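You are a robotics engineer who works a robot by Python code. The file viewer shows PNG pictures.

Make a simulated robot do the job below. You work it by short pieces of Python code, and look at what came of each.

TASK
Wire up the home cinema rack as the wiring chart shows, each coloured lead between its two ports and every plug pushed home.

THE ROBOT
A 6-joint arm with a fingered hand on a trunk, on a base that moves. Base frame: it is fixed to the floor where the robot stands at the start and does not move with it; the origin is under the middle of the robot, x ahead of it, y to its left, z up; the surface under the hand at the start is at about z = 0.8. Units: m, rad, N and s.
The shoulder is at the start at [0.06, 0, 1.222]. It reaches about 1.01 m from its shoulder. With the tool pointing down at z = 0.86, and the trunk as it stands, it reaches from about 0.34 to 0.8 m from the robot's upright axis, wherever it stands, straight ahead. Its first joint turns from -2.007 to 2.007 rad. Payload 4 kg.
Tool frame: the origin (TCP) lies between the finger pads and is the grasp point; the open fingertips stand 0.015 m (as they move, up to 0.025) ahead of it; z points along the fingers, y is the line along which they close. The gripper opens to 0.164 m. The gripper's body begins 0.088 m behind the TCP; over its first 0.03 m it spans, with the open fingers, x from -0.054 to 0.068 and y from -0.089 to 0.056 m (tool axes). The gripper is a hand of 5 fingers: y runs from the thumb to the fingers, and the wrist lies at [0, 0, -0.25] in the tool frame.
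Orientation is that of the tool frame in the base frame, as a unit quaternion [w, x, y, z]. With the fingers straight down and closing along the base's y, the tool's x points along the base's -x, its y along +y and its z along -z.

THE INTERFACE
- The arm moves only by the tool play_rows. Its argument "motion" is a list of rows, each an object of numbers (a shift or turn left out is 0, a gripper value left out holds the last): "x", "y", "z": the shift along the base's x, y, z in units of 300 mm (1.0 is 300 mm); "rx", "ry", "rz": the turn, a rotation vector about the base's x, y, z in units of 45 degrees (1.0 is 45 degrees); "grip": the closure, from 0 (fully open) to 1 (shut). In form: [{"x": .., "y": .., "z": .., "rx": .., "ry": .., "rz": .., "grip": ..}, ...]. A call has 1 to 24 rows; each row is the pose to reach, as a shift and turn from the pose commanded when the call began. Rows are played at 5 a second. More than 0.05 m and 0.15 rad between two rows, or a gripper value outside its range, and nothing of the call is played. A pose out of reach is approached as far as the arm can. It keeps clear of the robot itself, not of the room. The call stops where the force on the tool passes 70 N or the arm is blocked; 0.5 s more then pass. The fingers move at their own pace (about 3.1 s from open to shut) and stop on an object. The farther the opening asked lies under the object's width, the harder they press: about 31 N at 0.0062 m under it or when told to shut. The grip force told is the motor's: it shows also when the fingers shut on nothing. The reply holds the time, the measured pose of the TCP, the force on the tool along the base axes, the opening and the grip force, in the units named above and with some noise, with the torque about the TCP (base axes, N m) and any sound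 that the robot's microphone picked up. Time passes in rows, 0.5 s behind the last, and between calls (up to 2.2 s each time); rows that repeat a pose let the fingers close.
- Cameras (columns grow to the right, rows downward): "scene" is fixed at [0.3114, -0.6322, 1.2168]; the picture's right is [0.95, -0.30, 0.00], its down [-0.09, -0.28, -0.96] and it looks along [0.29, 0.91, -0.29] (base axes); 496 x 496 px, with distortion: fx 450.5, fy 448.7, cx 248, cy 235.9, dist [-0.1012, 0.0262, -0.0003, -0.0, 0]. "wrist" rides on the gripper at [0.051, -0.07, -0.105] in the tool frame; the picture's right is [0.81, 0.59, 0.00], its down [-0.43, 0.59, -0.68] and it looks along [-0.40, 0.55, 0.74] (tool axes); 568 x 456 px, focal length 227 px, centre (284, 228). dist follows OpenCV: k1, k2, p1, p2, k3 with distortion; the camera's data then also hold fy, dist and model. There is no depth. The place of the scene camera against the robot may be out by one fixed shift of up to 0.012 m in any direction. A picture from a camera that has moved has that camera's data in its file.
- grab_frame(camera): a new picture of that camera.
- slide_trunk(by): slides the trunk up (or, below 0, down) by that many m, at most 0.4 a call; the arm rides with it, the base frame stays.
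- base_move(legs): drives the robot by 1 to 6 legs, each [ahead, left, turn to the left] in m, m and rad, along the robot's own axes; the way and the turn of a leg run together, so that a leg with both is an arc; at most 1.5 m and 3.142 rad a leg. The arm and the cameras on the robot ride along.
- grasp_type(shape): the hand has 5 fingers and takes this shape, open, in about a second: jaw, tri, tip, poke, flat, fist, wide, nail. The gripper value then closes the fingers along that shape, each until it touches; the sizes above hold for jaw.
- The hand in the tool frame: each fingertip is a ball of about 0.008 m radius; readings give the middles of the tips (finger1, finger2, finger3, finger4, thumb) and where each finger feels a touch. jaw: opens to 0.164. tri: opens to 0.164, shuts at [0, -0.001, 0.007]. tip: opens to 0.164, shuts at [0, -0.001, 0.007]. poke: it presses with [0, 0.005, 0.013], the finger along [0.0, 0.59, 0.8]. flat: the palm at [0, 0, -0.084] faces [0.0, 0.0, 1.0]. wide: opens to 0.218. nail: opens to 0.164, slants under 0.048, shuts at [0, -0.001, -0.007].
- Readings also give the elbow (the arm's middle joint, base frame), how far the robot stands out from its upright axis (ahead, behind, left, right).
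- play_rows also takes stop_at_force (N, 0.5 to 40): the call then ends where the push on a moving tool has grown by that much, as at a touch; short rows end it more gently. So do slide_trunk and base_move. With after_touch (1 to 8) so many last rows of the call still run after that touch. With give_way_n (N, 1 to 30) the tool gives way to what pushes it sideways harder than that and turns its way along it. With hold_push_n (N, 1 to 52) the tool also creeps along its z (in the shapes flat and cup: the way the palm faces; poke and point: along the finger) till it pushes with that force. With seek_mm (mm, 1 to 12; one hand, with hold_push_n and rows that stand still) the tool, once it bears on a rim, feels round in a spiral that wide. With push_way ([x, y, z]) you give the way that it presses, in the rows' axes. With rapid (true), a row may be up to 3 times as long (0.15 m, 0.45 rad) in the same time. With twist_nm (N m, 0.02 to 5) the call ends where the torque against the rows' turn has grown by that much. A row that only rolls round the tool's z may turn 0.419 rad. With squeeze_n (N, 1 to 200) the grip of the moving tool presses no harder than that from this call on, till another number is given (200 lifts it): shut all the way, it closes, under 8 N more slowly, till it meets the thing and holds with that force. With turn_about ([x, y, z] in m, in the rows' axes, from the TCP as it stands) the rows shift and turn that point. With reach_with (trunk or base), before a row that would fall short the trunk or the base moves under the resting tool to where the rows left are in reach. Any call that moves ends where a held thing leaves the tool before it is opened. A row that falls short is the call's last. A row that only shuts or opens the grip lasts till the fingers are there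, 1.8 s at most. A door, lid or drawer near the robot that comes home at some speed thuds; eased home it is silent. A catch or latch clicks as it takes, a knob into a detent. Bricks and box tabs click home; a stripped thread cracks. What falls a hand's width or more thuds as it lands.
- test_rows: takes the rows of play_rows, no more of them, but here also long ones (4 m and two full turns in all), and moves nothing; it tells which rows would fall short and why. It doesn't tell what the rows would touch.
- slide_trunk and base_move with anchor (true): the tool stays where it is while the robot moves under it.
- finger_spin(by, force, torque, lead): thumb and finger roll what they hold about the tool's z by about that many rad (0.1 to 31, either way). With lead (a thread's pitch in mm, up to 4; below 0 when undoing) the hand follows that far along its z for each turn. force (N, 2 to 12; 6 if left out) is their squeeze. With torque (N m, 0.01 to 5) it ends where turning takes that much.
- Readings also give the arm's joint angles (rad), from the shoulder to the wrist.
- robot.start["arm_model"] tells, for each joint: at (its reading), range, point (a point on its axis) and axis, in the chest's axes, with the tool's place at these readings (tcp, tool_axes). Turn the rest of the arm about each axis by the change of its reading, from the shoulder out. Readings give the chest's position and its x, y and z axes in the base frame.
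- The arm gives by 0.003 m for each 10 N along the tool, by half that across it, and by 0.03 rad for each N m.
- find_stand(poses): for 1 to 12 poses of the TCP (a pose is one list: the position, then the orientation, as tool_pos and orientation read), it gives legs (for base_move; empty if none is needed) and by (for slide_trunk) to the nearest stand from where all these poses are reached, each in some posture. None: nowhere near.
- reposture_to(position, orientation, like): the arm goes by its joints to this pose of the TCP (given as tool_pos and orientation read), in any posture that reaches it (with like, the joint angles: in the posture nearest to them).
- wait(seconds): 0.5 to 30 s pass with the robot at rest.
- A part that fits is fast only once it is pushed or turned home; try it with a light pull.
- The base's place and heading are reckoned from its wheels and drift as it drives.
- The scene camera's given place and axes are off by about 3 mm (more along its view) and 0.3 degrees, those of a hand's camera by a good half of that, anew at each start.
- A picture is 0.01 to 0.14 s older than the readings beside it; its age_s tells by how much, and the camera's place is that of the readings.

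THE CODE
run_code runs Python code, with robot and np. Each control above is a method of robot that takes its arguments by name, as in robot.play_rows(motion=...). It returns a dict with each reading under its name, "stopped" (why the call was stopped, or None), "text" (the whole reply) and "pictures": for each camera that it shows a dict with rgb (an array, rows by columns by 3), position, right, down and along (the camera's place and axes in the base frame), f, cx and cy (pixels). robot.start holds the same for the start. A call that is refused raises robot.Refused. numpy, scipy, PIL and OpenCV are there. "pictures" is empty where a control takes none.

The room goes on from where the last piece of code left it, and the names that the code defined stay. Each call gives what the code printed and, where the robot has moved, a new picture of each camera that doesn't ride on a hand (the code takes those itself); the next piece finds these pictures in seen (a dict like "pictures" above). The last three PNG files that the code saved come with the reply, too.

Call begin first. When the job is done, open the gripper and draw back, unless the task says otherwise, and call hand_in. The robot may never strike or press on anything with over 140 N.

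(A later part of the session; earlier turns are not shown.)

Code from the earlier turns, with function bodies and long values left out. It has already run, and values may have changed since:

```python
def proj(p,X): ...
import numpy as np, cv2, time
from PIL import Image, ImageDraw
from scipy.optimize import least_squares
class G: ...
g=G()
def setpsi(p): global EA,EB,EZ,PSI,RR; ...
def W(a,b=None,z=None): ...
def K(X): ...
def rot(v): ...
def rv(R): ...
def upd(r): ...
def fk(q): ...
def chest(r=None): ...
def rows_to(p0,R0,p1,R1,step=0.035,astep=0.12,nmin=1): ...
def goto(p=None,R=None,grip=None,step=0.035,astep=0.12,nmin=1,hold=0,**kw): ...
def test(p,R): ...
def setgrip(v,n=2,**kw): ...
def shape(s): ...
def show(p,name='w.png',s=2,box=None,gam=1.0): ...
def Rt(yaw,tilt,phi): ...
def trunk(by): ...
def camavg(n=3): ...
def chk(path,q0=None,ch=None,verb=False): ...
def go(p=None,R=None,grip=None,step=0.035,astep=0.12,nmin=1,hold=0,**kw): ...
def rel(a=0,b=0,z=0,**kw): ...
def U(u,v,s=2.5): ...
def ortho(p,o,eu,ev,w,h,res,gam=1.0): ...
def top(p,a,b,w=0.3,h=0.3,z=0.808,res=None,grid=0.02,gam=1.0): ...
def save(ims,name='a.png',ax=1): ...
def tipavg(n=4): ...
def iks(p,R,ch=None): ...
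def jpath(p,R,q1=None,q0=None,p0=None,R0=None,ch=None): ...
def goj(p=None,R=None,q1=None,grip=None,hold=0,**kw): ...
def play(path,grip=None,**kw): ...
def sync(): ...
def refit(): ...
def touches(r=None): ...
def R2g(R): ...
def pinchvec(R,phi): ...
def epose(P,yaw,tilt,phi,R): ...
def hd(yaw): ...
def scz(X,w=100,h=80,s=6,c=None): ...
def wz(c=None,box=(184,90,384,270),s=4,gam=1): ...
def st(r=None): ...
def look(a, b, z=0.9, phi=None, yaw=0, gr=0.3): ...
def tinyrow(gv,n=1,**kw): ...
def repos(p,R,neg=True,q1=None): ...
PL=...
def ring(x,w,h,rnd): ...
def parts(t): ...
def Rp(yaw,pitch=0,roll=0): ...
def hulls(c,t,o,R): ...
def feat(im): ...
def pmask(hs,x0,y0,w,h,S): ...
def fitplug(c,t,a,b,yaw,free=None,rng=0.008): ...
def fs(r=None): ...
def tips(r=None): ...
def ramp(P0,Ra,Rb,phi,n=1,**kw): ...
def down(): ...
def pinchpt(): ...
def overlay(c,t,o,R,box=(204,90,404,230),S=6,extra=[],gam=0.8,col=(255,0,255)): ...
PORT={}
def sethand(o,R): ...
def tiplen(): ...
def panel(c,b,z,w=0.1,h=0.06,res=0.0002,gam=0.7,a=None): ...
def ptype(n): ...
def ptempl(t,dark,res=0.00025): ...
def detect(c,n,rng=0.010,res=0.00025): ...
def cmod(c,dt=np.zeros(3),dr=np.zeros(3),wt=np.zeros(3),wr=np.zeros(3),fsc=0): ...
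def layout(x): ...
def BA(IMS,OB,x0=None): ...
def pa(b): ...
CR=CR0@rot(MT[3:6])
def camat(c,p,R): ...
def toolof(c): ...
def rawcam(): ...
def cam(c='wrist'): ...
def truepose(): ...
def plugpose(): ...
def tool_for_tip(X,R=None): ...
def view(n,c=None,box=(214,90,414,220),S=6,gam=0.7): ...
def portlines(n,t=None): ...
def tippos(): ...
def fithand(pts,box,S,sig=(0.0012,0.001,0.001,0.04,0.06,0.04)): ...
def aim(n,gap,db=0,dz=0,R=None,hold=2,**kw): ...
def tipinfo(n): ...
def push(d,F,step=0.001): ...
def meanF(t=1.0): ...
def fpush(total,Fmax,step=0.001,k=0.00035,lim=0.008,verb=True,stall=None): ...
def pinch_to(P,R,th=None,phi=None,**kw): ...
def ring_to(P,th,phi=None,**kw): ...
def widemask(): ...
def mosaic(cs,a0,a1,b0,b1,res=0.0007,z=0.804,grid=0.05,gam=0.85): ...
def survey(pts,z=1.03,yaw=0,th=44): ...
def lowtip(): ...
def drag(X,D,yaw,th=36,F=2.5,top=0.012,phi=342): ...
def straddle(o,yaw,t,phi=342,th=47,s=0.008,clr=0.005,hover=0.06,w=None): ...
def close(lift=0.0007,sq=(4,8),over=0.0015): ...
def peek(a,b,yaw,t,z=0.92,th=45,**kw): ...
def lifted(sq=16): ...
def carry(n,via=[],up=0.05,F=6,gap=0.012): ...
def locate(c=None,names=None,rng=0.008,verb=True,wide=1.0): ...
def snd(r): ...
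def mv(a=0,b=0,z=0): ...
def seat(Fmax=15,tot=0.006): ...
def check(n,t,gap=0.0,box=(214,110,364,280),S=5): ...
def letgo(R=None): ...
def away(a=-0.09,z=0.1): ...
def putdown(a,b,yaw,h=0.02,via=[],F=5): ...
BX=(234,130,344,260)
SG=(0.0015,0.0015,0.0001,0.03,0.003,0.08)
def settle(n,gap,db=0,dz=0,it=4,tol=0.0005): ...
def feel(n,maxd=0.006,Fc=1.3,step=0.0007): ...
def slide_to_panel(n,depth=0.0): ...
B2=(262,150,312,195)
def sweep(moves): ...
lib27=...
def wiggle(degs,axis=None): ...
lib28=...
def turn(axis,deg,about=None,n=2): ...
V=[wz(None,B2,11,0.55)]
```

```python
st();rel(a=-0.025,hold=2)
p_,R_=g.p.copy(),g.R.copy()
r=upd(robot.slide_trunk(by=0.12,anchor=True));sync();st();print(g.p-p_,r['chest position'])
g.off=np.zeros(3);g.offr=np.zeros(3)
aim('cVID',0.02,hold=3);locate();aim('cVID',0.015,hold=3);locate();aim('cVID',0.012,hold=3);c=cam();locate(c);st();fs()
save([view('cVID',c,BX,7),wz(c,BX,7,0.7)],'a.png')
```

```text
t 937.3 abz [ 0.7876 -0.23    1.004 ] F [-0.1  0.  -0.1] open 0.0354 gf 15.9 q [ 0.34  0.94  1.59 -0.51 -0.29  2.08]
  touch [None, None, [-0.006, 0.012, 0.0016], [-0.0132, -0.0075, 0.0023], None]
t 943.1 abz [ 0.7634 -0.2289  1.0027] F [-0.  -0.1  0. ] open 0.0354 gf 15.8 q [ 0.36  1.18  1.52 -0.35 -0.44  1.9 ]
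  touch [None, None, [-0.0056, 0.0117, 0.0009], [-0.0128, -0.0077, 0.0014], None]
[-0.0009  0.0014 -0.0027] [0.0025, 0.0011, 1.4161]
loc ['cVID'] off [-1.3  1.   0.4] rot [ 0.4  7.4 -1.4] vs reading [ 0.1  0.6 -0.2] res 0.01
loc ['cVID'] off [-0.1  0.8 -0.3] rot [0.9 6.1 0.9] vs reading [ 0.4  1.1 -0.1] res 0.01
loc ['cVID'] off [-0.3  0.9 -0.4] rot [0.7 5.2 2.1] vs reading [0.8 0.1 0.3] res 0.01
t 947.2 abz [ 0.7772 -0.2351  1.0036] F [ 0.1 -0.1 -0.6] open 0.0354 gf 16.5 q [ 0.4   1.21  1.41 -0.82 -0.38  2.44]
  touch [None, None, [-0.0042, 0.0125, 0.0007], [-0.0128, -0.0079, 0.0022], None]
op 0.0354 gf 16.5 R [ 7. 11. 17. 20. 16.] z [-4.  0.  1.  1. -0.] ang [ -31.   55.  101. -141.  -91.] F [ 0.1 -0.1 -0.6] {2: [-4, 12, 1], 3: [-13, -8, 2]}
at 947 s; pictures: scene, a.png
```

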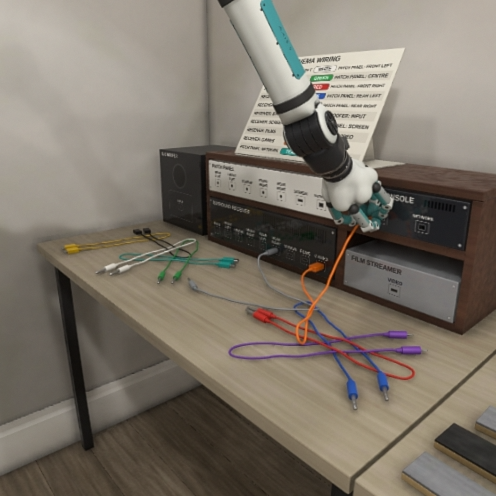

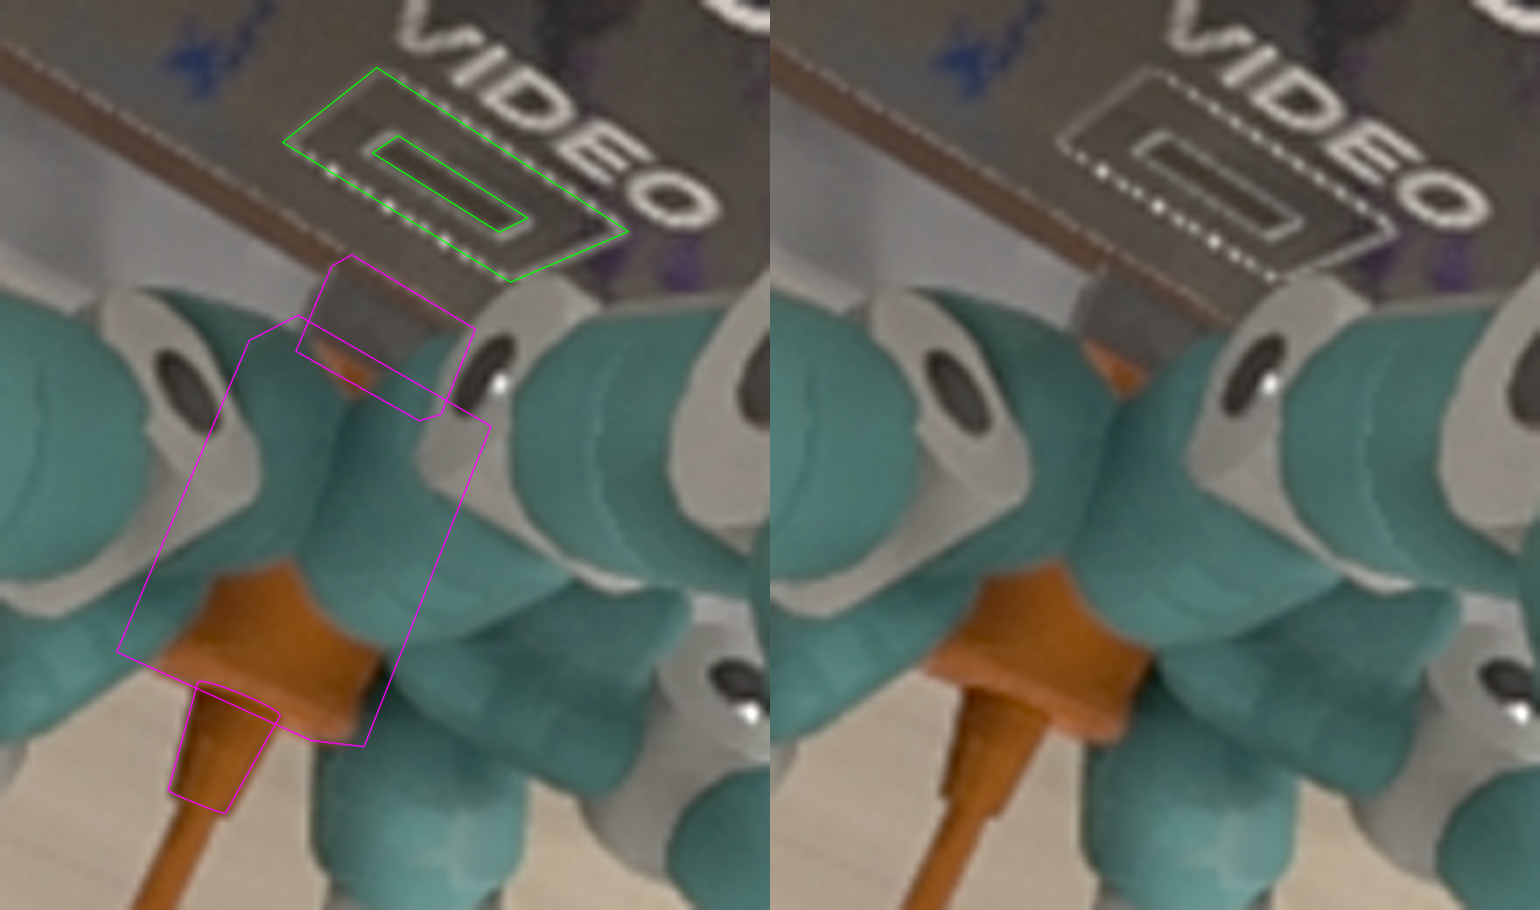

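```python
lib29=r'''
def hp(im):
    im=np.log(im.astype(np.float32).mean(2)+25);return np.clip(cv2.GaussianBlur(im,(0,0),1.2)-cv2.GaussianBlur(im,(0,0),8),-.4,.4)
def fmask(c):
    im=c['rgb'].astype(int);teal=(im[...,1]>im[...,0]*1.18+3)&(im[...,2]>im[...,0]*1.1)
    m=np.full((456,568),255,np.uint8);m[166:]=0;m[:3]=0;m[:,:3]=0;m[:,-3:]=0
    m[150:,300:]=0
    return m
def labels(c0,rng=0.006,res=0.0003):
    ob=[];ref=getattr(g,'ref',None)
    if ref is None: return ob
    for n in PORT:
        X=W(PORT[n])+[0,0,0.014]
        if np.linalg.norm(X-c0['position'])>0.24 or n in g.done or np.linalg.norm(X-ref['position'])>0.26: continue
        a=ortho(c0,X,-EB,EZ,.046,.036,res);ma=ortho(dict(c0,rgb=fmask(c0)),X,-EB,EZ,.046,.036,res)>250
        ma&=ortho(dict(ref,rgb=fmask(ref)),X,-EB,EZ,.046,.036,res)>250
        ma=cv2.erode(ma.astype(np.uint8),np.ones((13,13)),borderValue=1)
        if ma.mean()<0.35: continue
        b=ortho(ref,X,-EB,EZ,.046+2*rng,.036+2*rng,res);A=hp(a);B=hp(b)
        M=cv2.matchTemplate(B,A,cv2.TM_CCOEFF_NORMED,mask=ma.astype(np.float32));M=np.nan_to_num(M,posinf=0,neginf=0)
        _,q,_,(x,y)=cv2.minMaxLoc(M)
        if q<0.55 or not(0<x<M.shape[1]-1 and 0<y<M.shape[0]-1): continue
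        xi=x;x+=.5*(M[y,x-1]-M[y,x+1])/(M[y,x-1]-2*M[y,x]+M[y,x+1]);y+=.5*(M[y-1,xi]-M[y+1,xi])/(M[y-1,xi]-2*M[y,xi]+M[y+1,xi])
        du=(x+A.shape[1]/2-B.shape[1]/2)*res;dv=-(y+A.shape[0]/2-B.shape[0]/2)*res
        wgt=np.abs(A)*ma;yy,xx=np.mgrid[:A.shape[0],:A.shape[1]];cu=((xx*wgt).sum()/wgt.sum()-A.shape[1]/2)*res;cv=-((yy*wgt).sum()/wgt.sum()-A.shape[0]/2)*res
        Xc=X-cu*EB+cv*EZ;ob.append((n.lower(),Xc-du*EB+dv*EZ,proj(c0,Xc)))
    return ob
def locate(c=None,names=None,rng=0.008,verb=True,wide=1.0):
    """camera fixed against the rack; sets g.off (map minus commanded)"""
    c=c or cam();c0=camat(c,g.p+g.off,rot(g.offr)@g.R);ob=[]
    for n in names or PORT:
        if n=='sub' and not getattr(g,'subok',0) and names is None: continue
        if np.linalg.norm(W(PORT[n])-c0['position'])>0.4 or n in getattr(g,'done',[]): continue
        d=detect(c0,n,rng)
        if d and d[1]>0.6: ob.append((n,W(PORT[n]),d[0]))
    good=getattr(g,'n',None) in [o[0] for o in ob];nob=len(ob)
    if not good: ob+=labels(c0)
    if not ob: print('no ports seen');g.cc=c0;return c0
    c1=camat(c,g.p,g.R);Rm=np.stack([c['right'],c['down'],c['along']],1);r0=rv(Rm@(g.R@CR).T)
    g.rh=getattr(g,'rh',[])[-3:]+[r0] if np.any(g.offr) else [r0];r0=np.mean(g.rh,0)
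    def f(v):
        cc=cmod(c1,wt=v[:3],wr=v[3:])
        return np.r_[np.concatenate([(proj(cc,X)-uv)/(0.15 if i<nob else 0.25) for i,(n,X,uv) in enumerate(ob)]),(cc['position']-c['position']-getattr(g,'bias',np.zeros(3)))/(.0012*wide),(v[3:]-r0)/np.array([.002,.002,.002*wide])]
    s=least_squares(f,np.r_[np.zeros(3),r0],loss='soft_l1');cc=cmod(c1,wt=s.x[:3],wr=s.x[3:])
    p,R=toolof(cc);g.off=p-g.p;g.offr=rv(R@g.R.T);g.hist.append((c.get('raw'),ob));g.lastbias=cc['position']-c['position']
    if good: g.ref=cc
    if verb: print('loc',[o[0] for o in ob],'off',(K(g.off)*1e3).round(1),'rot',(K(g.offr)*1e3).round(1),'vs reading',(K(g.lastbias)*1e3).round(1),'res %.2f'%(np.abs(s.fun[:2*len(ob)]).max()*.2))
    g.cc=cc;return cc
def front(n,cc=None,w=0.036,h=0.036,res=0.00006,gam=0.55):
    """the panel round port n square-on, with the hole drawn and mm ticks"""
    cc=cc or g.cc;im=Image.fromarray(ortho(cc,W(PORT[n]),-EB,EZ,w,h,res,gam));d=ImageDraw.Draw(im,'RGBA');nu,nv=im.size;m=PL[ptype(n)]
    x0,y0,x1,y1=nu/2-m['pw']/2/res,nv/2-m['ph']/2/res,nu/2+m['pw']/2/res,nv/2+m['ph']/2/res
    (d.ellipse if m['rnd'] else d.rectangle)([x0,y0,x1,y1],outline=(0,255,0,160))
    for k in range(-16,17,2):
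        x=nu/2-k*1e-3/res;d.line([x,0,x,8],fill=(255,255,0,255));d.text((x-5,10),str(k),fill=(255,255,0,255))
        y=nv/2-k*1e-3/res;d.line([0,y,8,y],fill=(255,255,0,255));d.text((10,y-5),str(k),fill=(255,255,0,255))
    return np.array(im)
'''
open('lib.py','a').write(lib29);exec(lib29)
g.n='cVID';locate(c)
fithand([((.041,.007,.00225),341,263),((0,-.0105,.006),362,742),((-.010,0,0),198,803)],BX[:2],7,sig=SG)
settle('cVID',0.004);locate();d,F=feel('cVID');save([front('cVID'),view('cVID',g.c,BX,5)],'a.png')
```

```text
loc ['cVID'] off [-0.3  0.9 -0.4] rot [0.8 4.9 2.7] vs reading [0.7 0.1 0.3] res 0.01
shift mm [-0.3  0.1 -0. ] roll,down,left deg [-1.6  0.1  0.8] res [ 0.2 -1.1  0.1  0.7 -0.2  0.3]
tip rel. port mm [-3.3 -0.  -0.7] yaw -0.5 pitch 0.1
no ports seen
-1.2:-0.4/-0.2/-0.3 -0.5:-0.1/0.1/-0.1 0.2:0.2/0.1/-0.5 0.9:0.3/-0.0/0.4 1.6:0.8/-0.6/0.6 2.3:1.6/-0.4/0.2
no ports seen
tip rel. port mm [ 2.3 -0.  -0.7] yaw -0.5 pitch 0.1
at 965 s; pictures: scene, a.png
```

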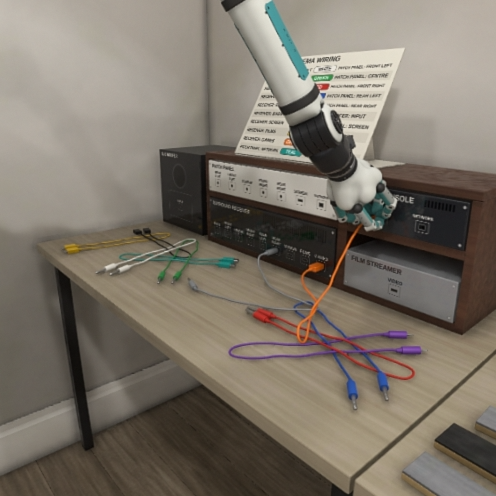

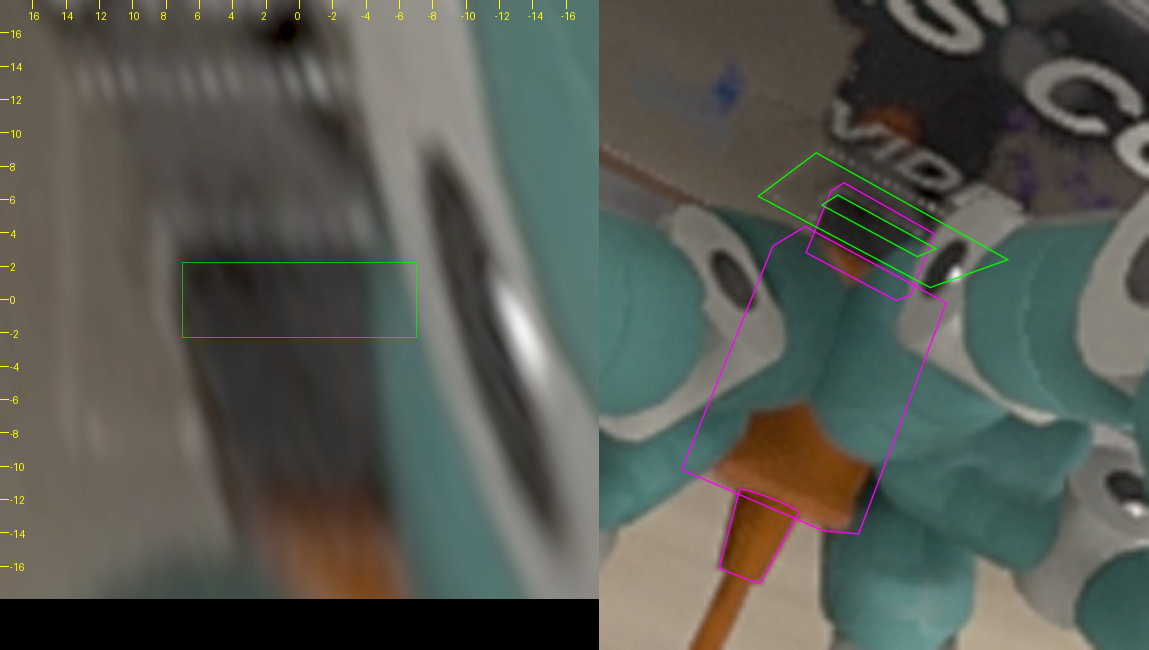

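```python
cdbg=g.cc
r,F,d=fpush(0.016,15,k=0.0005,lim=0.005);fs()
X=W(PORT['cVID'])+[0,0,0.014];res=0.0003
a=ortho(cdbg,X,-EB,EZ,.046,.036,res);ma=ortho(dict(cdbg,rgb=fmask(cdbg)),X,-EB,EZ,.046,.036,res);b=ortho(g.ref,X,-EB,EZ,.058,.048,res)
print((ma>250).mean())
save([cv2.resize(x,None,fx=2,fy=2) for x in [a,np.dstack([ma]*3),b]]+[wz(None,BX,4,0.7)],'a.png')
```

```text
1:2.8/-0.9/0.7 2:3.1/0.1/0.3 3:4.6/-0.3/0.7 4:5.5/0.1/0.8 5:7.0/-1.1/1.1 6:7.4/-0.5/0.6 7:8.5/-0.0/1.0 8:8.7/0.3/1.1 9:9.4/0.4/1.0 10:8.0/0.2/0.6 11:8.1/0.0/0.6 12:7.4/0.1/0.3 13:7.6/0.3/0.4 14:7.1/-0.3/0.1snap lat [-1.   4.2]
op 0.0356 gf 15.8 R [ 7. 11. 17. 20. 16.] z [-4. -1.  1.  1. -0.] ang [ -31.   55.  101. -141.  -91.] F [-7.1 -0.3  0.1] {0: [31, -12, -6], 2: [-5, 12, 0], 3: [-13, -8, 2]}
0.315958605664488
at 986 s; pictures: scene, a.png
```

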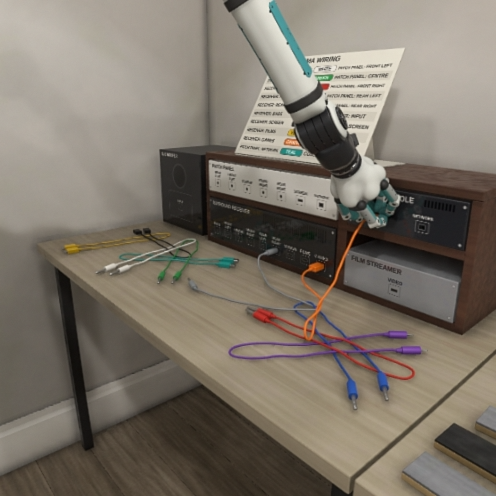

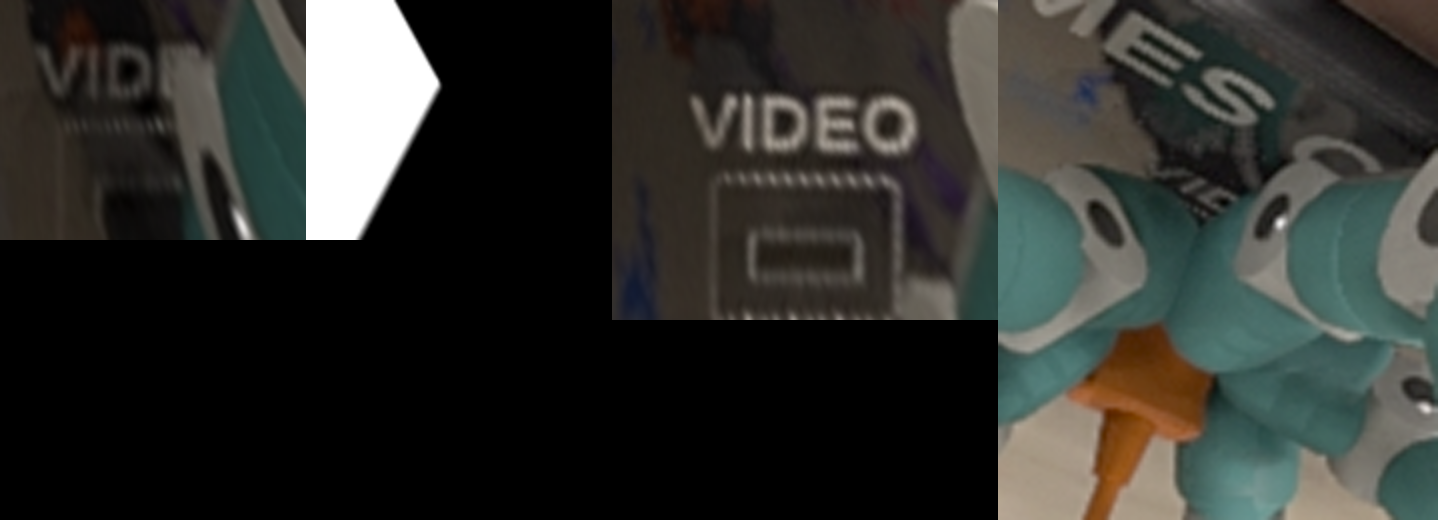

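```python
lib29=lib29.replace("ma.mean()<0.35","ma.mean()<0.14");exec(lib29);open('lib.py','a').write(lib29)
seat(16);letgo();save([check('cVID','hdmi'),scz(W(PORT['cVID']),80,80,7)],'a.png')
g.done.append('cVID');away(z=0.0)
```

```text
1:10.5/-0.9/1.4 2:12.0/0.3/1.2 3:12.6/0.8/1.2 4:14.7/1.1/1.4 5:16.4/-0.0/1.8 lat [0.2 1. ]
op 0.049 gf 0.1 R [37. 32. 32. 33. 32.] z [7. 7. 7. 7. 8.] ang [ -17.   54.  124. -162.  -89.] F [-9.4 -0.5 -2.6] {0: [39, -17, 12]}
loc ['cvid'] off [-2.4  1.  -1.2] rot [1.1 2.9 1.1] vs reading [1.  0.2 0.4] res 0.02
t 1004.1 abz [ 0.6764 -0.233   1.0399] F [ 0.1  0.1 -0.3] open 0.0598 gf 0.0 q [ 0.48  0.98  1.8  -0.79 -0.49  2.25]
at 1004 s; pictures: scene, a.png
```

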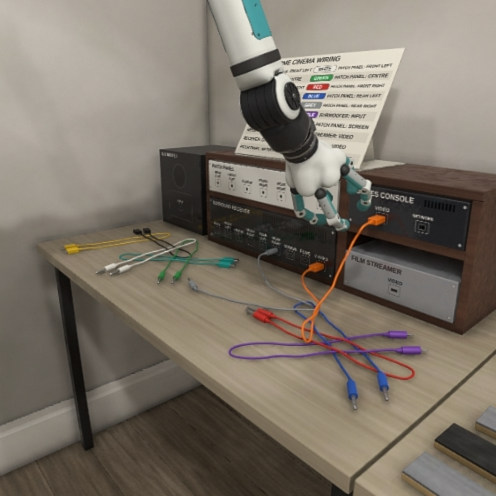

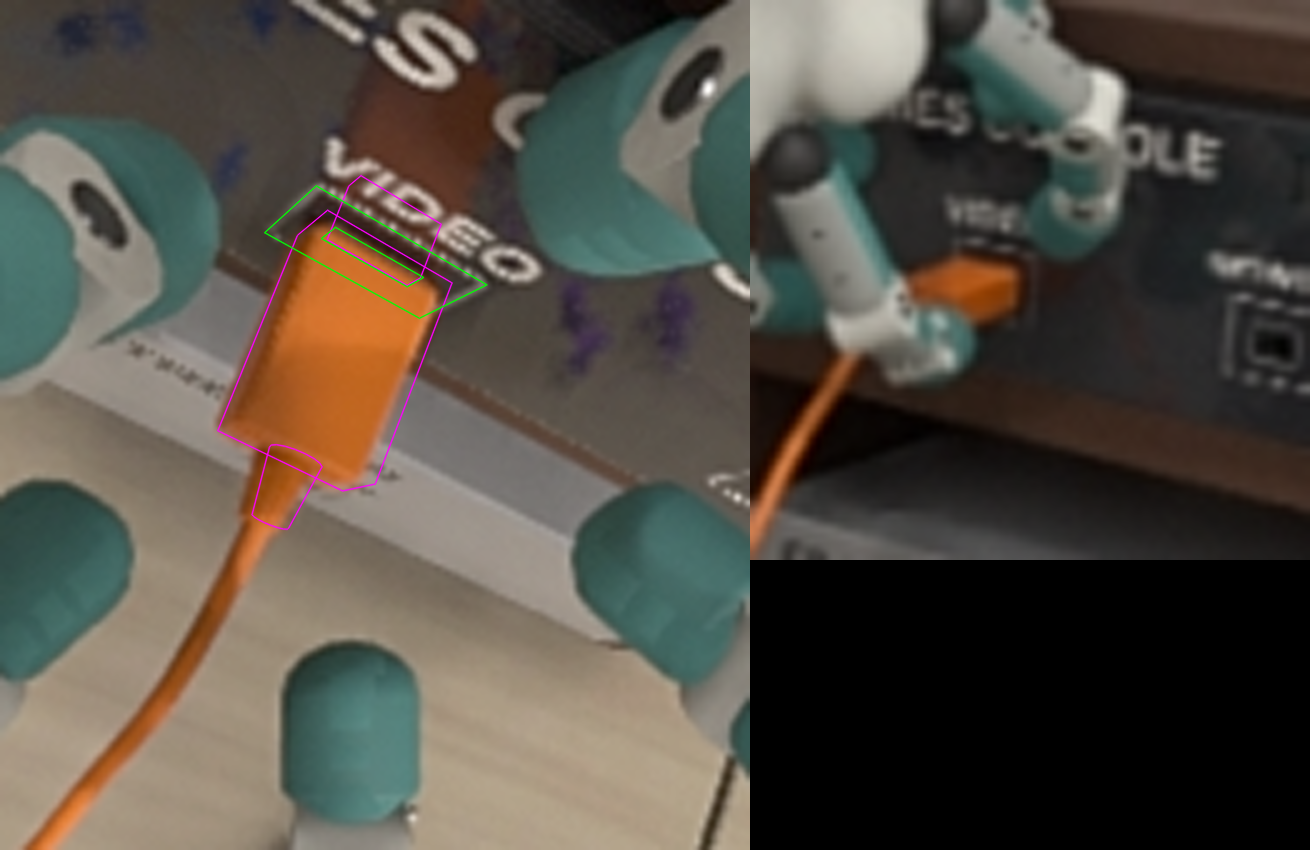

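```python
lib30=r'''
PL['hdmi'].update(w=.0205,h=.011,pl=.009)
def letgo(R=None):
    R=R or (g.w/2+0.0085)/0.588
    p0=g.p.copy();path=[(p0+W(a,0,z),g.R) for a,z in [(-0.001,0.0005),(-0.005,0.002),(-0.013,0.005),(-0.021,0.007),(-0.028,0.008),(-0.031,0.008),(-0.031,0.008),(-0.031,0.008)]]
    r=play(path,R2g(R),squeeze_n=3);fs();rel(a=-0.005,z=0.004,grip=R2g(R+0.005),hold=2,step=0.006)
def trunk_to(zc,anchor=True):
    d=zc-g.last['chest position'][2]
    if abs(d)>0.015:
        r=upd(robot.slide_trunk(by=float(d),anchor=anchor));sync();g.off=np.zeros(3);g.offr=np.zeros(3)
        if r['stopped']:print('STOP',r['stopped'])
'''
open('lib.py','a').write(lib30);exec(lib30)
go(W(0.56,-0.2,1.04));trunk_to(1.3)
MS=survey([(0.57,-0.3),(0.55,-0.12),(0.6,0.05)])
save(mosaic(MS,0.42,0.84,-0.5,0.2,res=0.0006),'a.png')
```

```text
at 1015 s; pictures: scene, a.png
```

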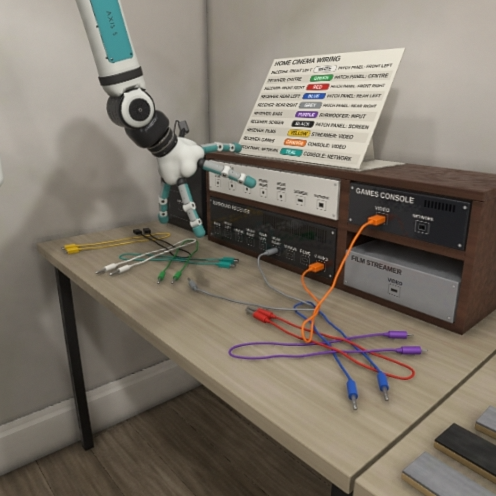

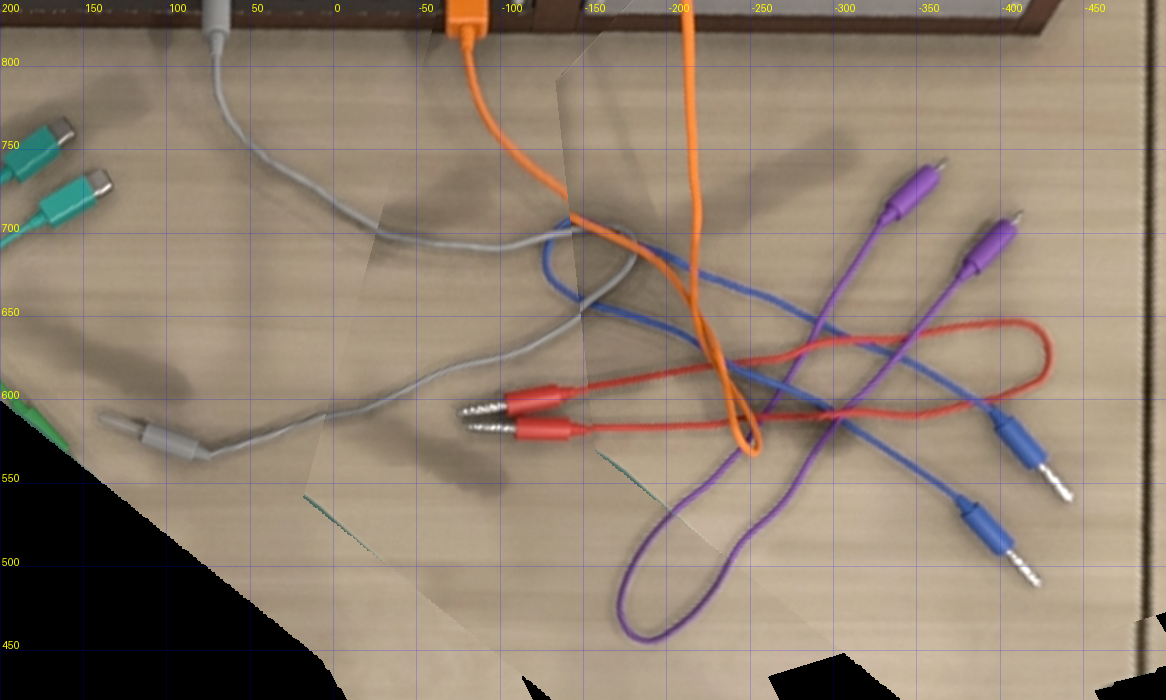

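```python
lib31=r'''
def grab(o,yw,t,s=0.007,clr=0.0045,th=47,phi=342,sq=16,hmax=0.8105):
    straddle(o,yw,t,phi=phi,s=s,clr=clr,th=th);h=down();c=cam();g.v0=overlay(c,t,o,Rp(yw),(214,150,374,310),3)
    if h>hmax: print('TOO HIGH');return False
    close(lift=0.0003);lifted(sq);g.v1=view(None,None,(214,110,374,270),3)
    return bool(g.last.get('touch'))
'''
open('lib.py','a').write(lib31);exec(lib31)
go(W(0.55,-0.25,1.03))
o,yw=peek(0.69,-0.395,-45,'rca',z=0.93);V=[g.vis,top(g.c,0.69,-0.37,0.16,0.14,res=0.0003)];st();save(V,'a.png')
```

```text
fit rca rear [ 0.6789 -0.3817  0.8075] yaw -43.9 q 0.91 {}
t 1021.6 abz [ 0.6957 -0.4041  0.929 ] F [-0.  -0.3  0.1] open 0.1142 gf 0.1 q [ 0.49  1.09  1.48  0.77 -0.28  1.34]
at 1022 s; pictures: scene, a.png
```

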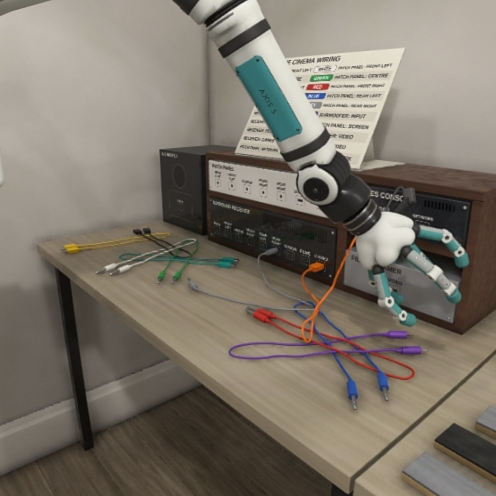

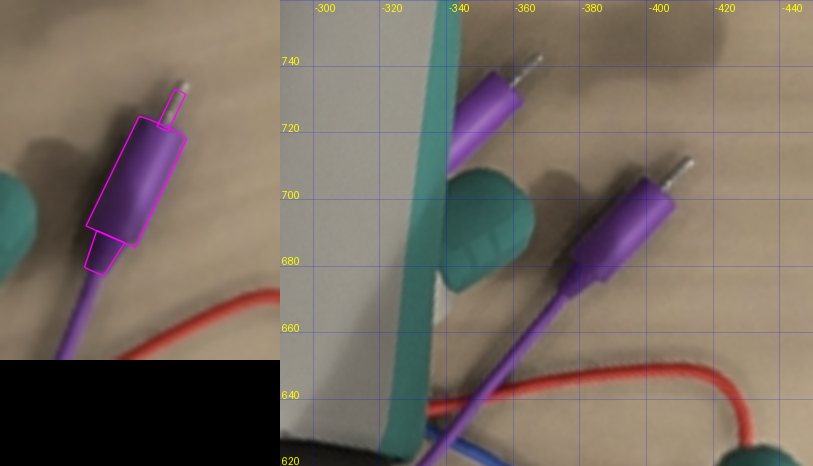

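```python
PL['rca'].update(w=.013,h=.013,pl=.012);open('lib.py','a').write("\nPL['rca'].update(w=.013,h=.013,pl=.012)\n")
o,yw=fitplug(g.c,'rca',0.69,-0.393,-44)
ok=grab(o,yw,'rca');print(ok);save([g.v0,g.v1] if ok else [g.v0],'a.png')
```

```text
fit rca rear [ 0.6789 -0.3818  0.807 ] yaw -43.8 q 0.95 {}
STOP: stopped in row 14: the force on the tool changed by as much as was asked; the commanded pose now lies on the row's line, as far along as the tool got
pinch height 0.8093
op 0.0506 gf 0.2 R [33. 32. 30. 32. 33.] z [6. 6. 6. 6. 5.] ang [ -18.   54.  126. -162.  -90.] F [0.8 0.8 0.7] {}
op 0.0243 gf 0.0 R [21. 21. 21. 21. 21.] z [7. 7. 7. 7. 7.] ang [ -17.   56.  122. -161.  -89.] F [-0.1 -1.4  1.7] {2: [-14, 12, 8], 3: [-18, -1, 7]}
op 0.023 gf 2.0 R [16. 16. 18. 20. 18.] z [5. 5. 6. 8. 6.] ang [ -17.   58.  119. -153.  -91.] F [ 0.   0.1 -0.2] {2: [-13, 10, 8], 3: [-19, -2, 8]}
op 0.0184 gf 7.5 R [11. 10. 14. 15. 11.] z [3. 3. 4. 5. 4.] ang [ -21.   49.  111. -145.  -90.] F [-0.   0.2 -0.1] {2: [-5, 9, 5], 3: [-11, -4, 6]}
op 0.017 gf 16.2 R [10.  7. 14. 13. 10.] z [3. 3. 5. 5. 3.] ang [ -27.   57.  106. -146.  -88.] F [-0.   0.3  0.3] {2: [-3, 10, 6], 3: [-9, -6, 6]}
True
at 1044 s; pictures: scene, a.png
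```

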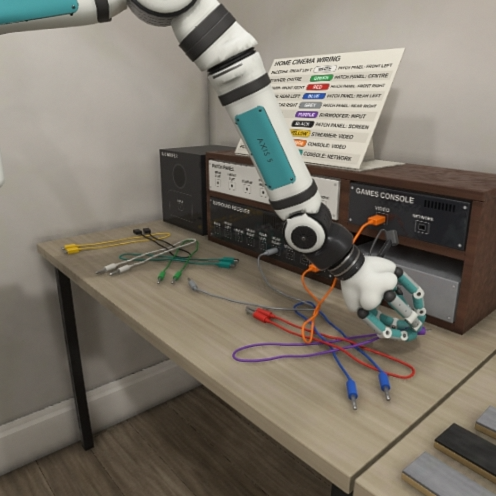

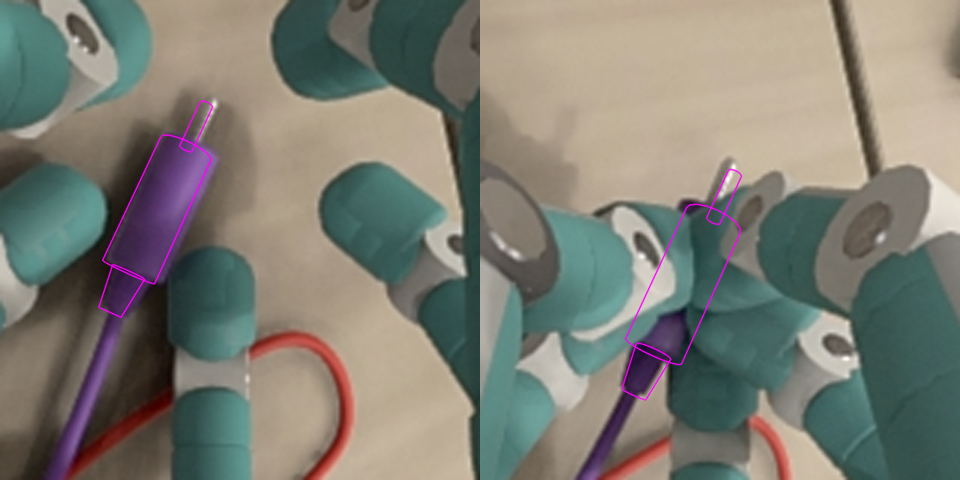

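```python
def route(wps,F=4,pics=True):
    V=[]
    for a,b,z,yaw in wps:
        r=goj(W(a,b,z),Rt(yaw,g.th,g.phi),stop_at_force=F);print((a,b,z),K(r['force']).round(1),r['opening'])
        if pics: V.append(cv2.resize(cam('scene')['rgb'][150:440,120:460],None,fx=1.6,fy=1.6,interpolation=cv2.INTER_CUBIC))
        if r['stopped']: break
    if pics: save(V[-3:],'a.png')
    return not r['stopped']
import inspect
open('lib.py','a').write('''
def route(wps,F=4,pics=True):
    V=[]
    for a,b,z,yaw in wps:
        r=goj(W(a,b,z),Rt(yaw,g.th,g.phi),stop_at_force=F);print((a,b,z),K(r['force']).round(1),r['opening'])
        if pics: V.append(cv2.resize(cam('scene')['rgb'][150:440,120:460],None,fx=1.6,fy=1.6,interpolation=cv2.INTER_CUBIC))
        if r['stopped']: break
    if pics: save(V[-3:],'a.png')
    return not r['stopped']
''')
route([(0.66,-0.40,1.06,-30),(0.47,-0.33,1.06,10),(0.46,-0.12,1.05,60)])
```

```text
(0.66, -0.4, 1.06) [-0.4 -0.4  0.4] 0.017
(0.47, -0.33, 1.06) [-0.3 -0.2 -0.4] 0.0169
(0.46, -0.12, 1.05) [0.  0.1 0.1] 0.0061
at 1075 s; pictures: scene, a.png
```

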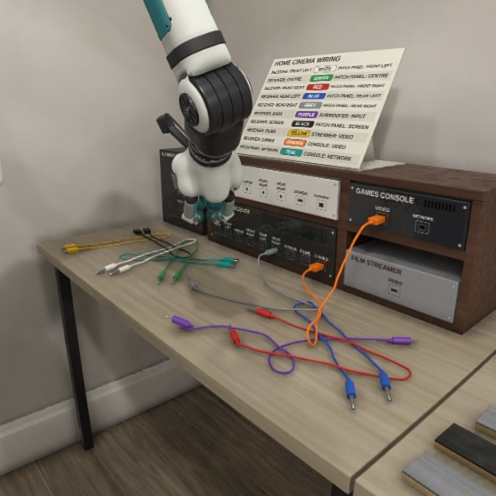

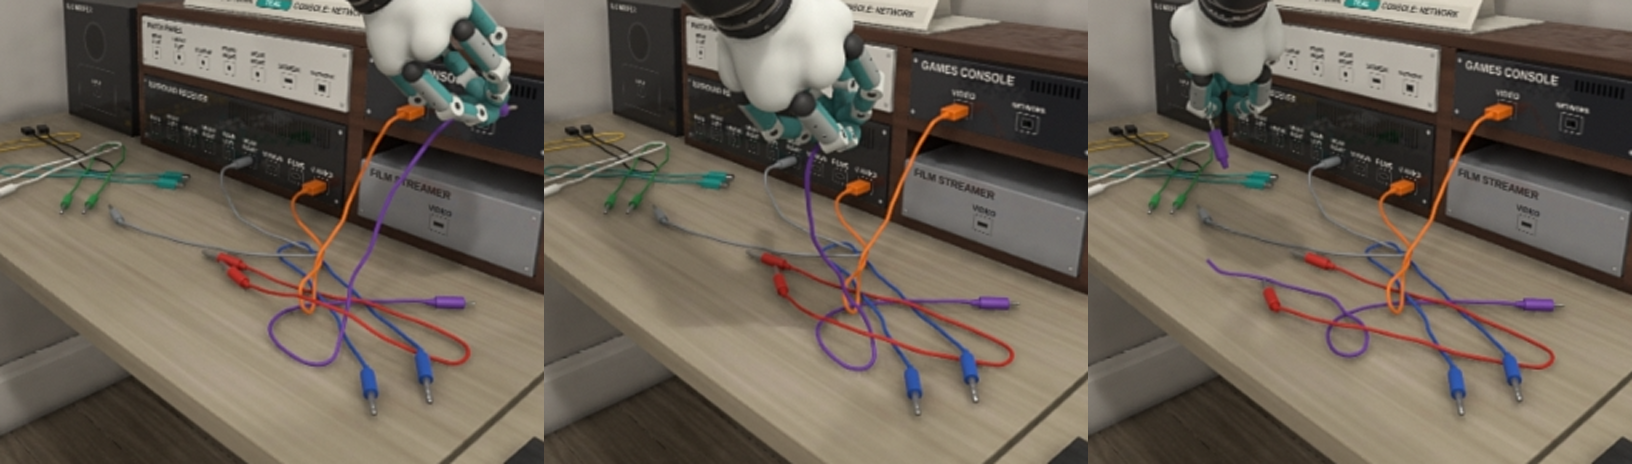

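```python
setgrip(0.3,1,squeeze_n=200)
MS=survey([(0.55,-0.3),(0.52,-0.12),(0.52,0.05)],z=1.05)
save(mosaic(MS,0.38,0.84,-0.5,0.2,res=0.0006),'a.png')
```

```text
at 1086 s; pictures: scene, a.png
```

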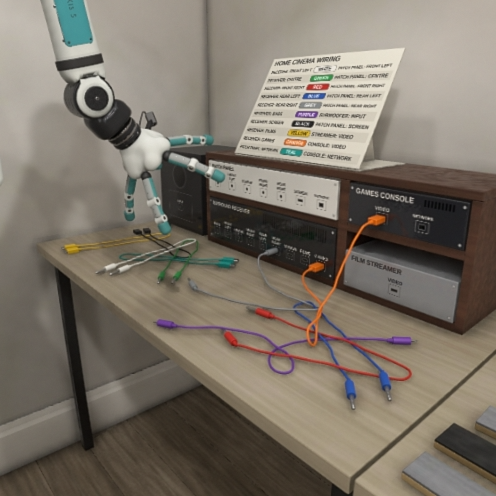

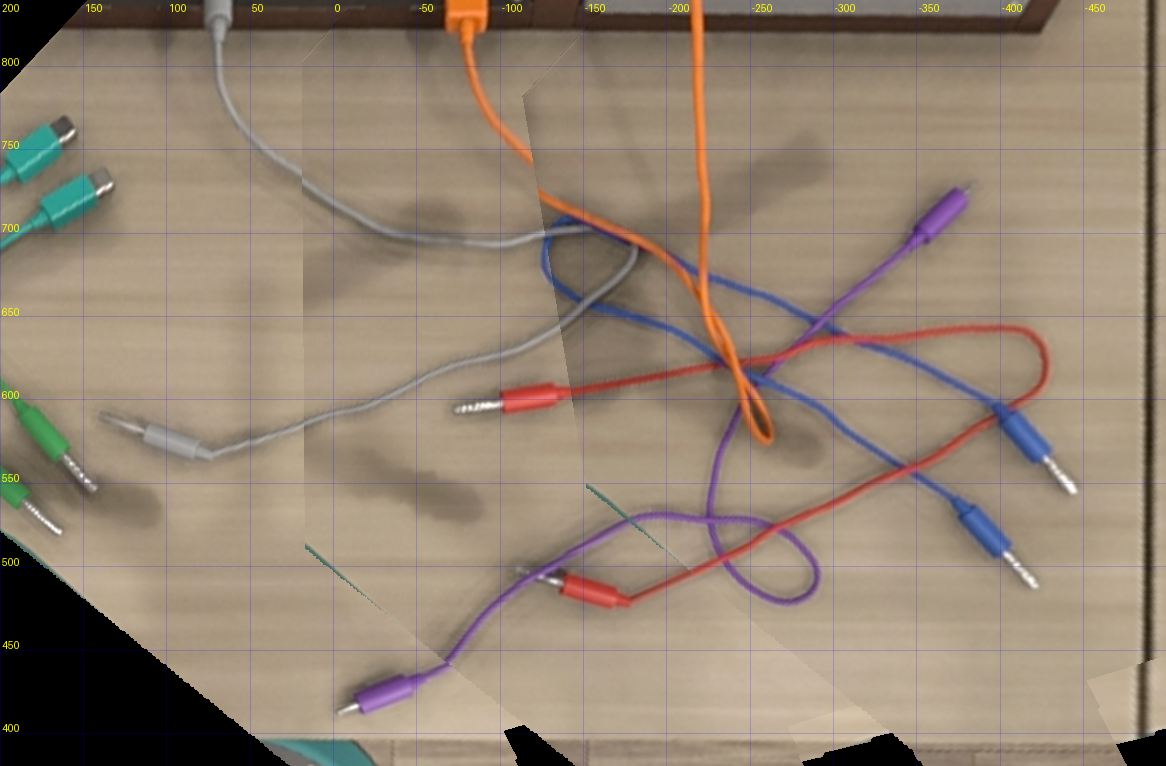

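```python
lib32=r'''
def grab(o,yw,t,s=0.007,clr=0.0045,th=45,phi=342,sq=7,hmax=0.8105,lift=-0.0004):
    straddle(o,yw,t,phi=phi,s=s,clr=clr,th=th);h=down();c=cam();g.v0=overlay(c,t,o,Rp(yw),(214,150,374,310),3);g.v1=g.v0[:,:10]
    if h>hmax: print('TOO HIGH');return False
    close(lift=lift,sq=(4,));lifted(sq);g.v1=view(None,None,(214,110,374,270),3)
    return bool(g.last.get('touch'))
'''
open('lib.py','a').write(lib32);exec(lib32)
o,yw=peek(0.423,-0.03,108,'rca',th=42);V=[g.vis];st()
ok=grab(o,yw,'rca');print(ok);V+=[g.v0,g.v1]
if ok:
    rel(a=0.02,z=-0.012)
    for i in range(3): upd(robot.wait(seconds=10));fs()
    V.append(view(None,None,(214,110,374,270),3))
save(V,'a.png')
```

```text
Traceback (most recent call last):
  File "code92", line 10, in <module>
    o,yw=peek(0.423,-0.03,108,'rca',th=42);V=[g.vis];st()
         ~~~~^^^^^^^^^^^^^^^^^^^^^^^^^^^^^
RuntimeError: path not ok {'err': np.float64(0.0098), 'jump': np.float64(0.21), 'marg': np.float64(0.0), 'sing': np.float64(0.63), 'q': array([ 0.4 ,  0.92,  0.  ,  1.96, -2.46, -0.93,  2.13])} [ 0.401   0.9169  0.      1.9578 -2.4648 -0.9269  2.1338]
at 1087 s; pictures: scene
```

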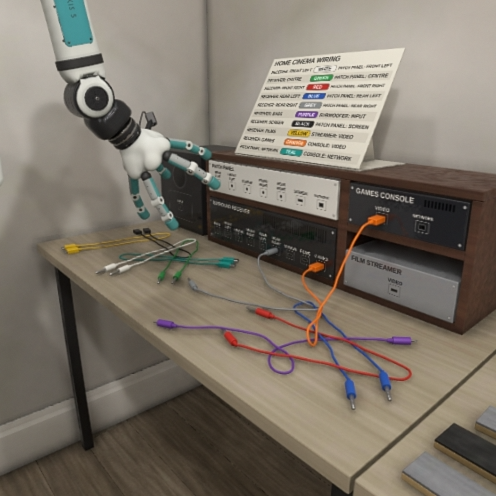

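```python
lib33=r'''
def jpath2(p,R,q1):
    q0=np.array(g.last['joint angles']);c,C=chest()
    F=lambda q:(c+C@fk(q)[0],C@fk(q)[1])
    a0,A0=F(q0);a1,A1=F(q1);E0=rv(g.R@A0.T);E1=rv(R@A1.T);n=2
    while 1:
        path=[]
        for t in np.arange(1,n+1)/n:
            a,A=F(q0+(q1-q0)*t);path.append((a+(g.p-a0)*(1-t)+(p-a1)*t,rot(E0*(1-t)+E1*t)@A))
        P=[(g.p,g.R)]+path
        if max(np.linalg.norm(P[i+1][0]-P[i][0]) for i in range(n))<0.036 and max(np.linalg.norm(rv(P[i+1][1]@P[i][1].T)) for i in range(n))<0.125: return path
        n+=1
def goj(p=None,R=None,q1=None,grip=None,hold=0,**kw):
    p=g.p if p is None else np.array(p,float); R=g.R if R is None else R
    path,q1=jpath(p,R,q1);c=chk(path)
    if c['err']>0.002 or c['jump']>0.6:
        path=jpath2(p,R,q1);c2=chk(path);A=K(np.array([x[0] for x in path]));e=K(np.array([g.p,p]))
        if c2['err']>0.003 or c2['jump']>0.6 or A[:,2].min()<e[:,2].min()-0.015 or A[:,0].max()>max(e[:,0].max()+0.005,0.68): raise RuntimeError('path not ok %s %s %s %s'%(c,c2,q1,(A.min(0),A.max(0))))
    return play(path+[(p,R)]*hold,grip,**kw)
'''
open('lib.py','a').write(lib33);exec(lib33)
o,yw=peek(0.423,-0.03,108,'rca',th=42);V=[g.vis];st()
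ok=grab(o,yw,'rca');print(ok);V+=[g.v0,g.v1]
if ok:
    rel(a=0.02,z=-0.012)
    for i in range(3): upd(robot.wait(seconds=10));fs()
    V.append(view(None,None,(214,110,374,270),3))
save(V,'a.png')
```

```text
fit rca rear [ 0.4311 -0.0445  0.807 ] yaw 113.6 q 0.95 {}
t 1091.6 abz [ 0.421  -0.0181  0.92  ] F [-0.4 -0.4  0.2] open 0.1148 gf 0.1 q [ 0.4   0.92  1.96 -2.46 -0.93  2.14]
STOP: stopped in row 13: the force on the tool changed by as much as was asked; the commanded pose now lies on the row's line, as far along as the tool got
pinch height 0.8092
op 0.0471 gf 0.0 R [32. 32. 31. 33. 33.] z [7. 7. 6. 7. 7.] ang [ -17.   55.  127. -162.  -90.] F [ 0.3 -0.6 -0.9] {}
op 0.0306 gf 2.0 R [19. 21. 21. 23. 20.] z [6. 5. 6. 5. 7.] ang [ -17.   55.  125. -159.  -89.] F [-0.6 -0.1  0.4] {2: [-16, 13, 7], 3: [-21, -2, 8]}
op 0.0262 gf 1.6 R [18. 19. 21. 20. 19.] z [4. 5. 6. 6. 6.] ang [ -21.   53.  121. -156.  -91.] F [-0.   0.1 -0.1] {2: [-14, 12, 6], 3: [-18, -1, 6]}
op 0.0254 gf 3.9 R [15. 15. 19. 20. 17.] z [4. 4. 6. 5. 5.] ang [ -19.   53.  120. -157.  -90.] F [-0.1 -0.1  0. ] {2: [-12, 11, 6], 3: [-16, -3, 6]}
op 0.0207 gf 7.0 R [11. 10. 16. 16. 13.] z [3. 3. 5. 4. 4.] ang [ -16.   54.  111. -144.  -92.] F [-0.1 -0.1  0. ] {2: [-6, 10, 5], 3: [-12, -4, 5]}
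True
op 0.0207 gf 6.6 R [11. 10. 16. 16. 13.] z [3. 3. 5. 4. 4.] ang [ -16.   54.  111. -144.  -92.] F [ 0.   0.1 -0.2] {2: [-6, 10, 5], 3: [-12, -4, 5]}
op 0.0207 gf 6.9 R [11. 10. 16. 16. 13.] z [3. 3. 5. 4. 4.] ang [ -16.   54.  111. -144.  -92.] F [ 0.   0.  -0.1] {2: [-6, 11, 5], 3: [-12, -4, 5]}
op 0.0207 gf 7.8 R [11. 10. 16. 16. 13.] z [3. 3. 5. 4. 4.] ang [ -16.   54.  111. -144.  -92.] F [-0.1  0.1 -0.2] {2: [-7, 10, 6], 3: [-12, -4, 5]}
at 1149 s; pictures: scene, a.png
```

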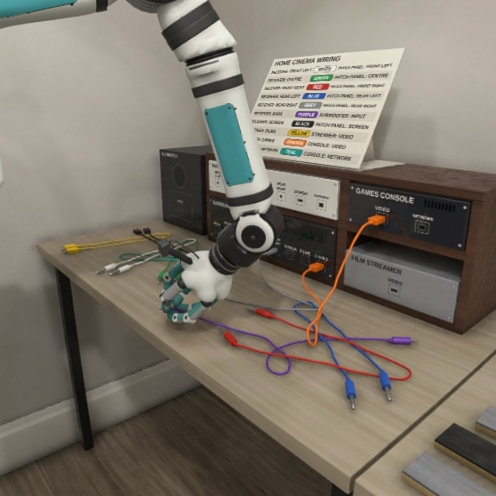

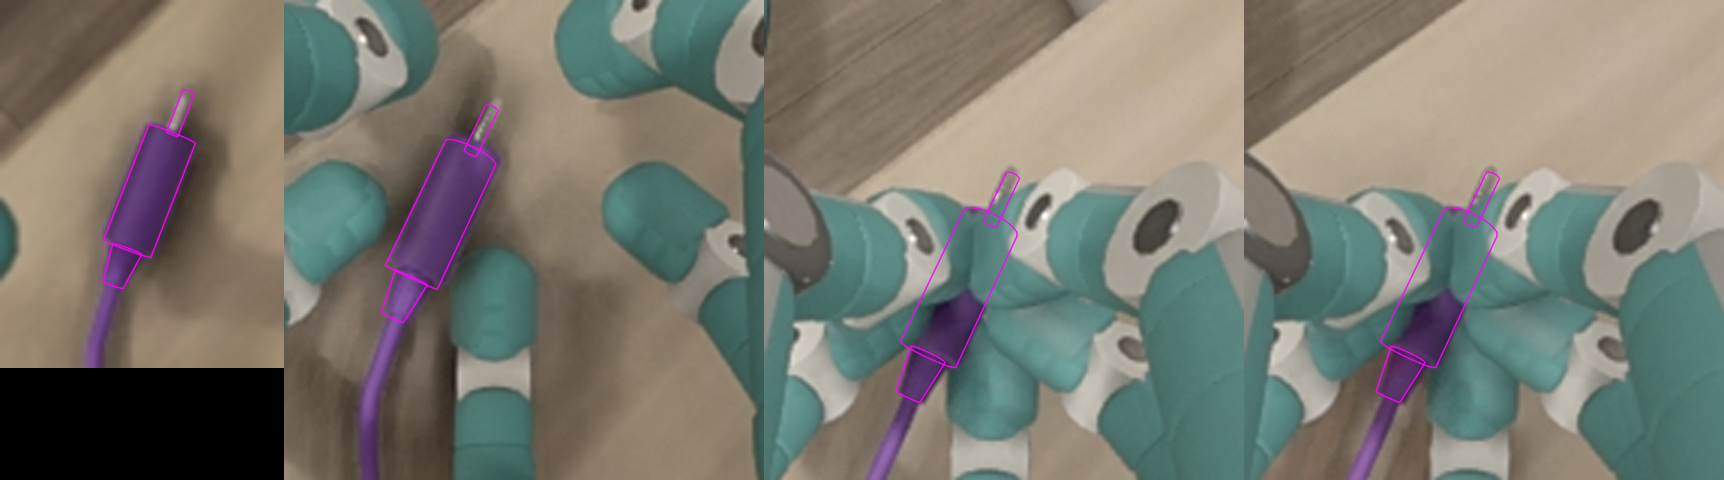

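```python
lib34=r'''
def route(wps,pics=True,sub=2,box=(30,170,460,440)):
    V=[]
    for a,b,z,yaw in wps:
        p,R=W(a,b,z),Rt(yaw,g.th,g.phi);path,q1=jpath(p,R);c=chk(path)
        if c['err']>0.002 or c['jump']>0.6: raise RuntimeError('route %s'%c)
        P=[(g.p,g.R)]+path;fine=[x for i in range(len(path)) for x in rows_to(*P[i],*P[i+1],nmin=sub,step=1,astep=1)]
        r=play(fine+fine[-1:]);print((a,b,z),'F',K(r['force']).round(1),'op',r['opening'],[i for i,t in enumerate(r.get('touch',[])) if t],snd(r) or '')
        if pics: V.append(cv2.resize(cam('scene')['rgb'][box[1]:box[3],box[0]:box[2]],None,fx=1.8,fy=1.8,interpolation=cv2.INTER_CUBIC))
        if r['stopped'] or np.linalg.norm(r['force'])>3: break
    if pics: save(V[-2:],'a.png')
    return not r['stopped']
'''
open('lib.py','a').write(lib34);exec(lib34)
route([(0.48,0.05,0.87,95),(0.50,0.17,0.875,90),(0.52,0.27,0.88,85)])
```

```text
(0.48, 0.05, 0.87) F [-0.1 -0.3  0.2] op 0.0207 [2, 3] 
(0.5, 0.17, 0.875) F [-0.6 -0.5  0. ] op 0.0207 [2, 3] 
(0.52, 0.27, 0.88) F [-0.6  0.4  0.3] op 0.0207 [2, 3]
at 1158 s; pictures: scene, a.png
```

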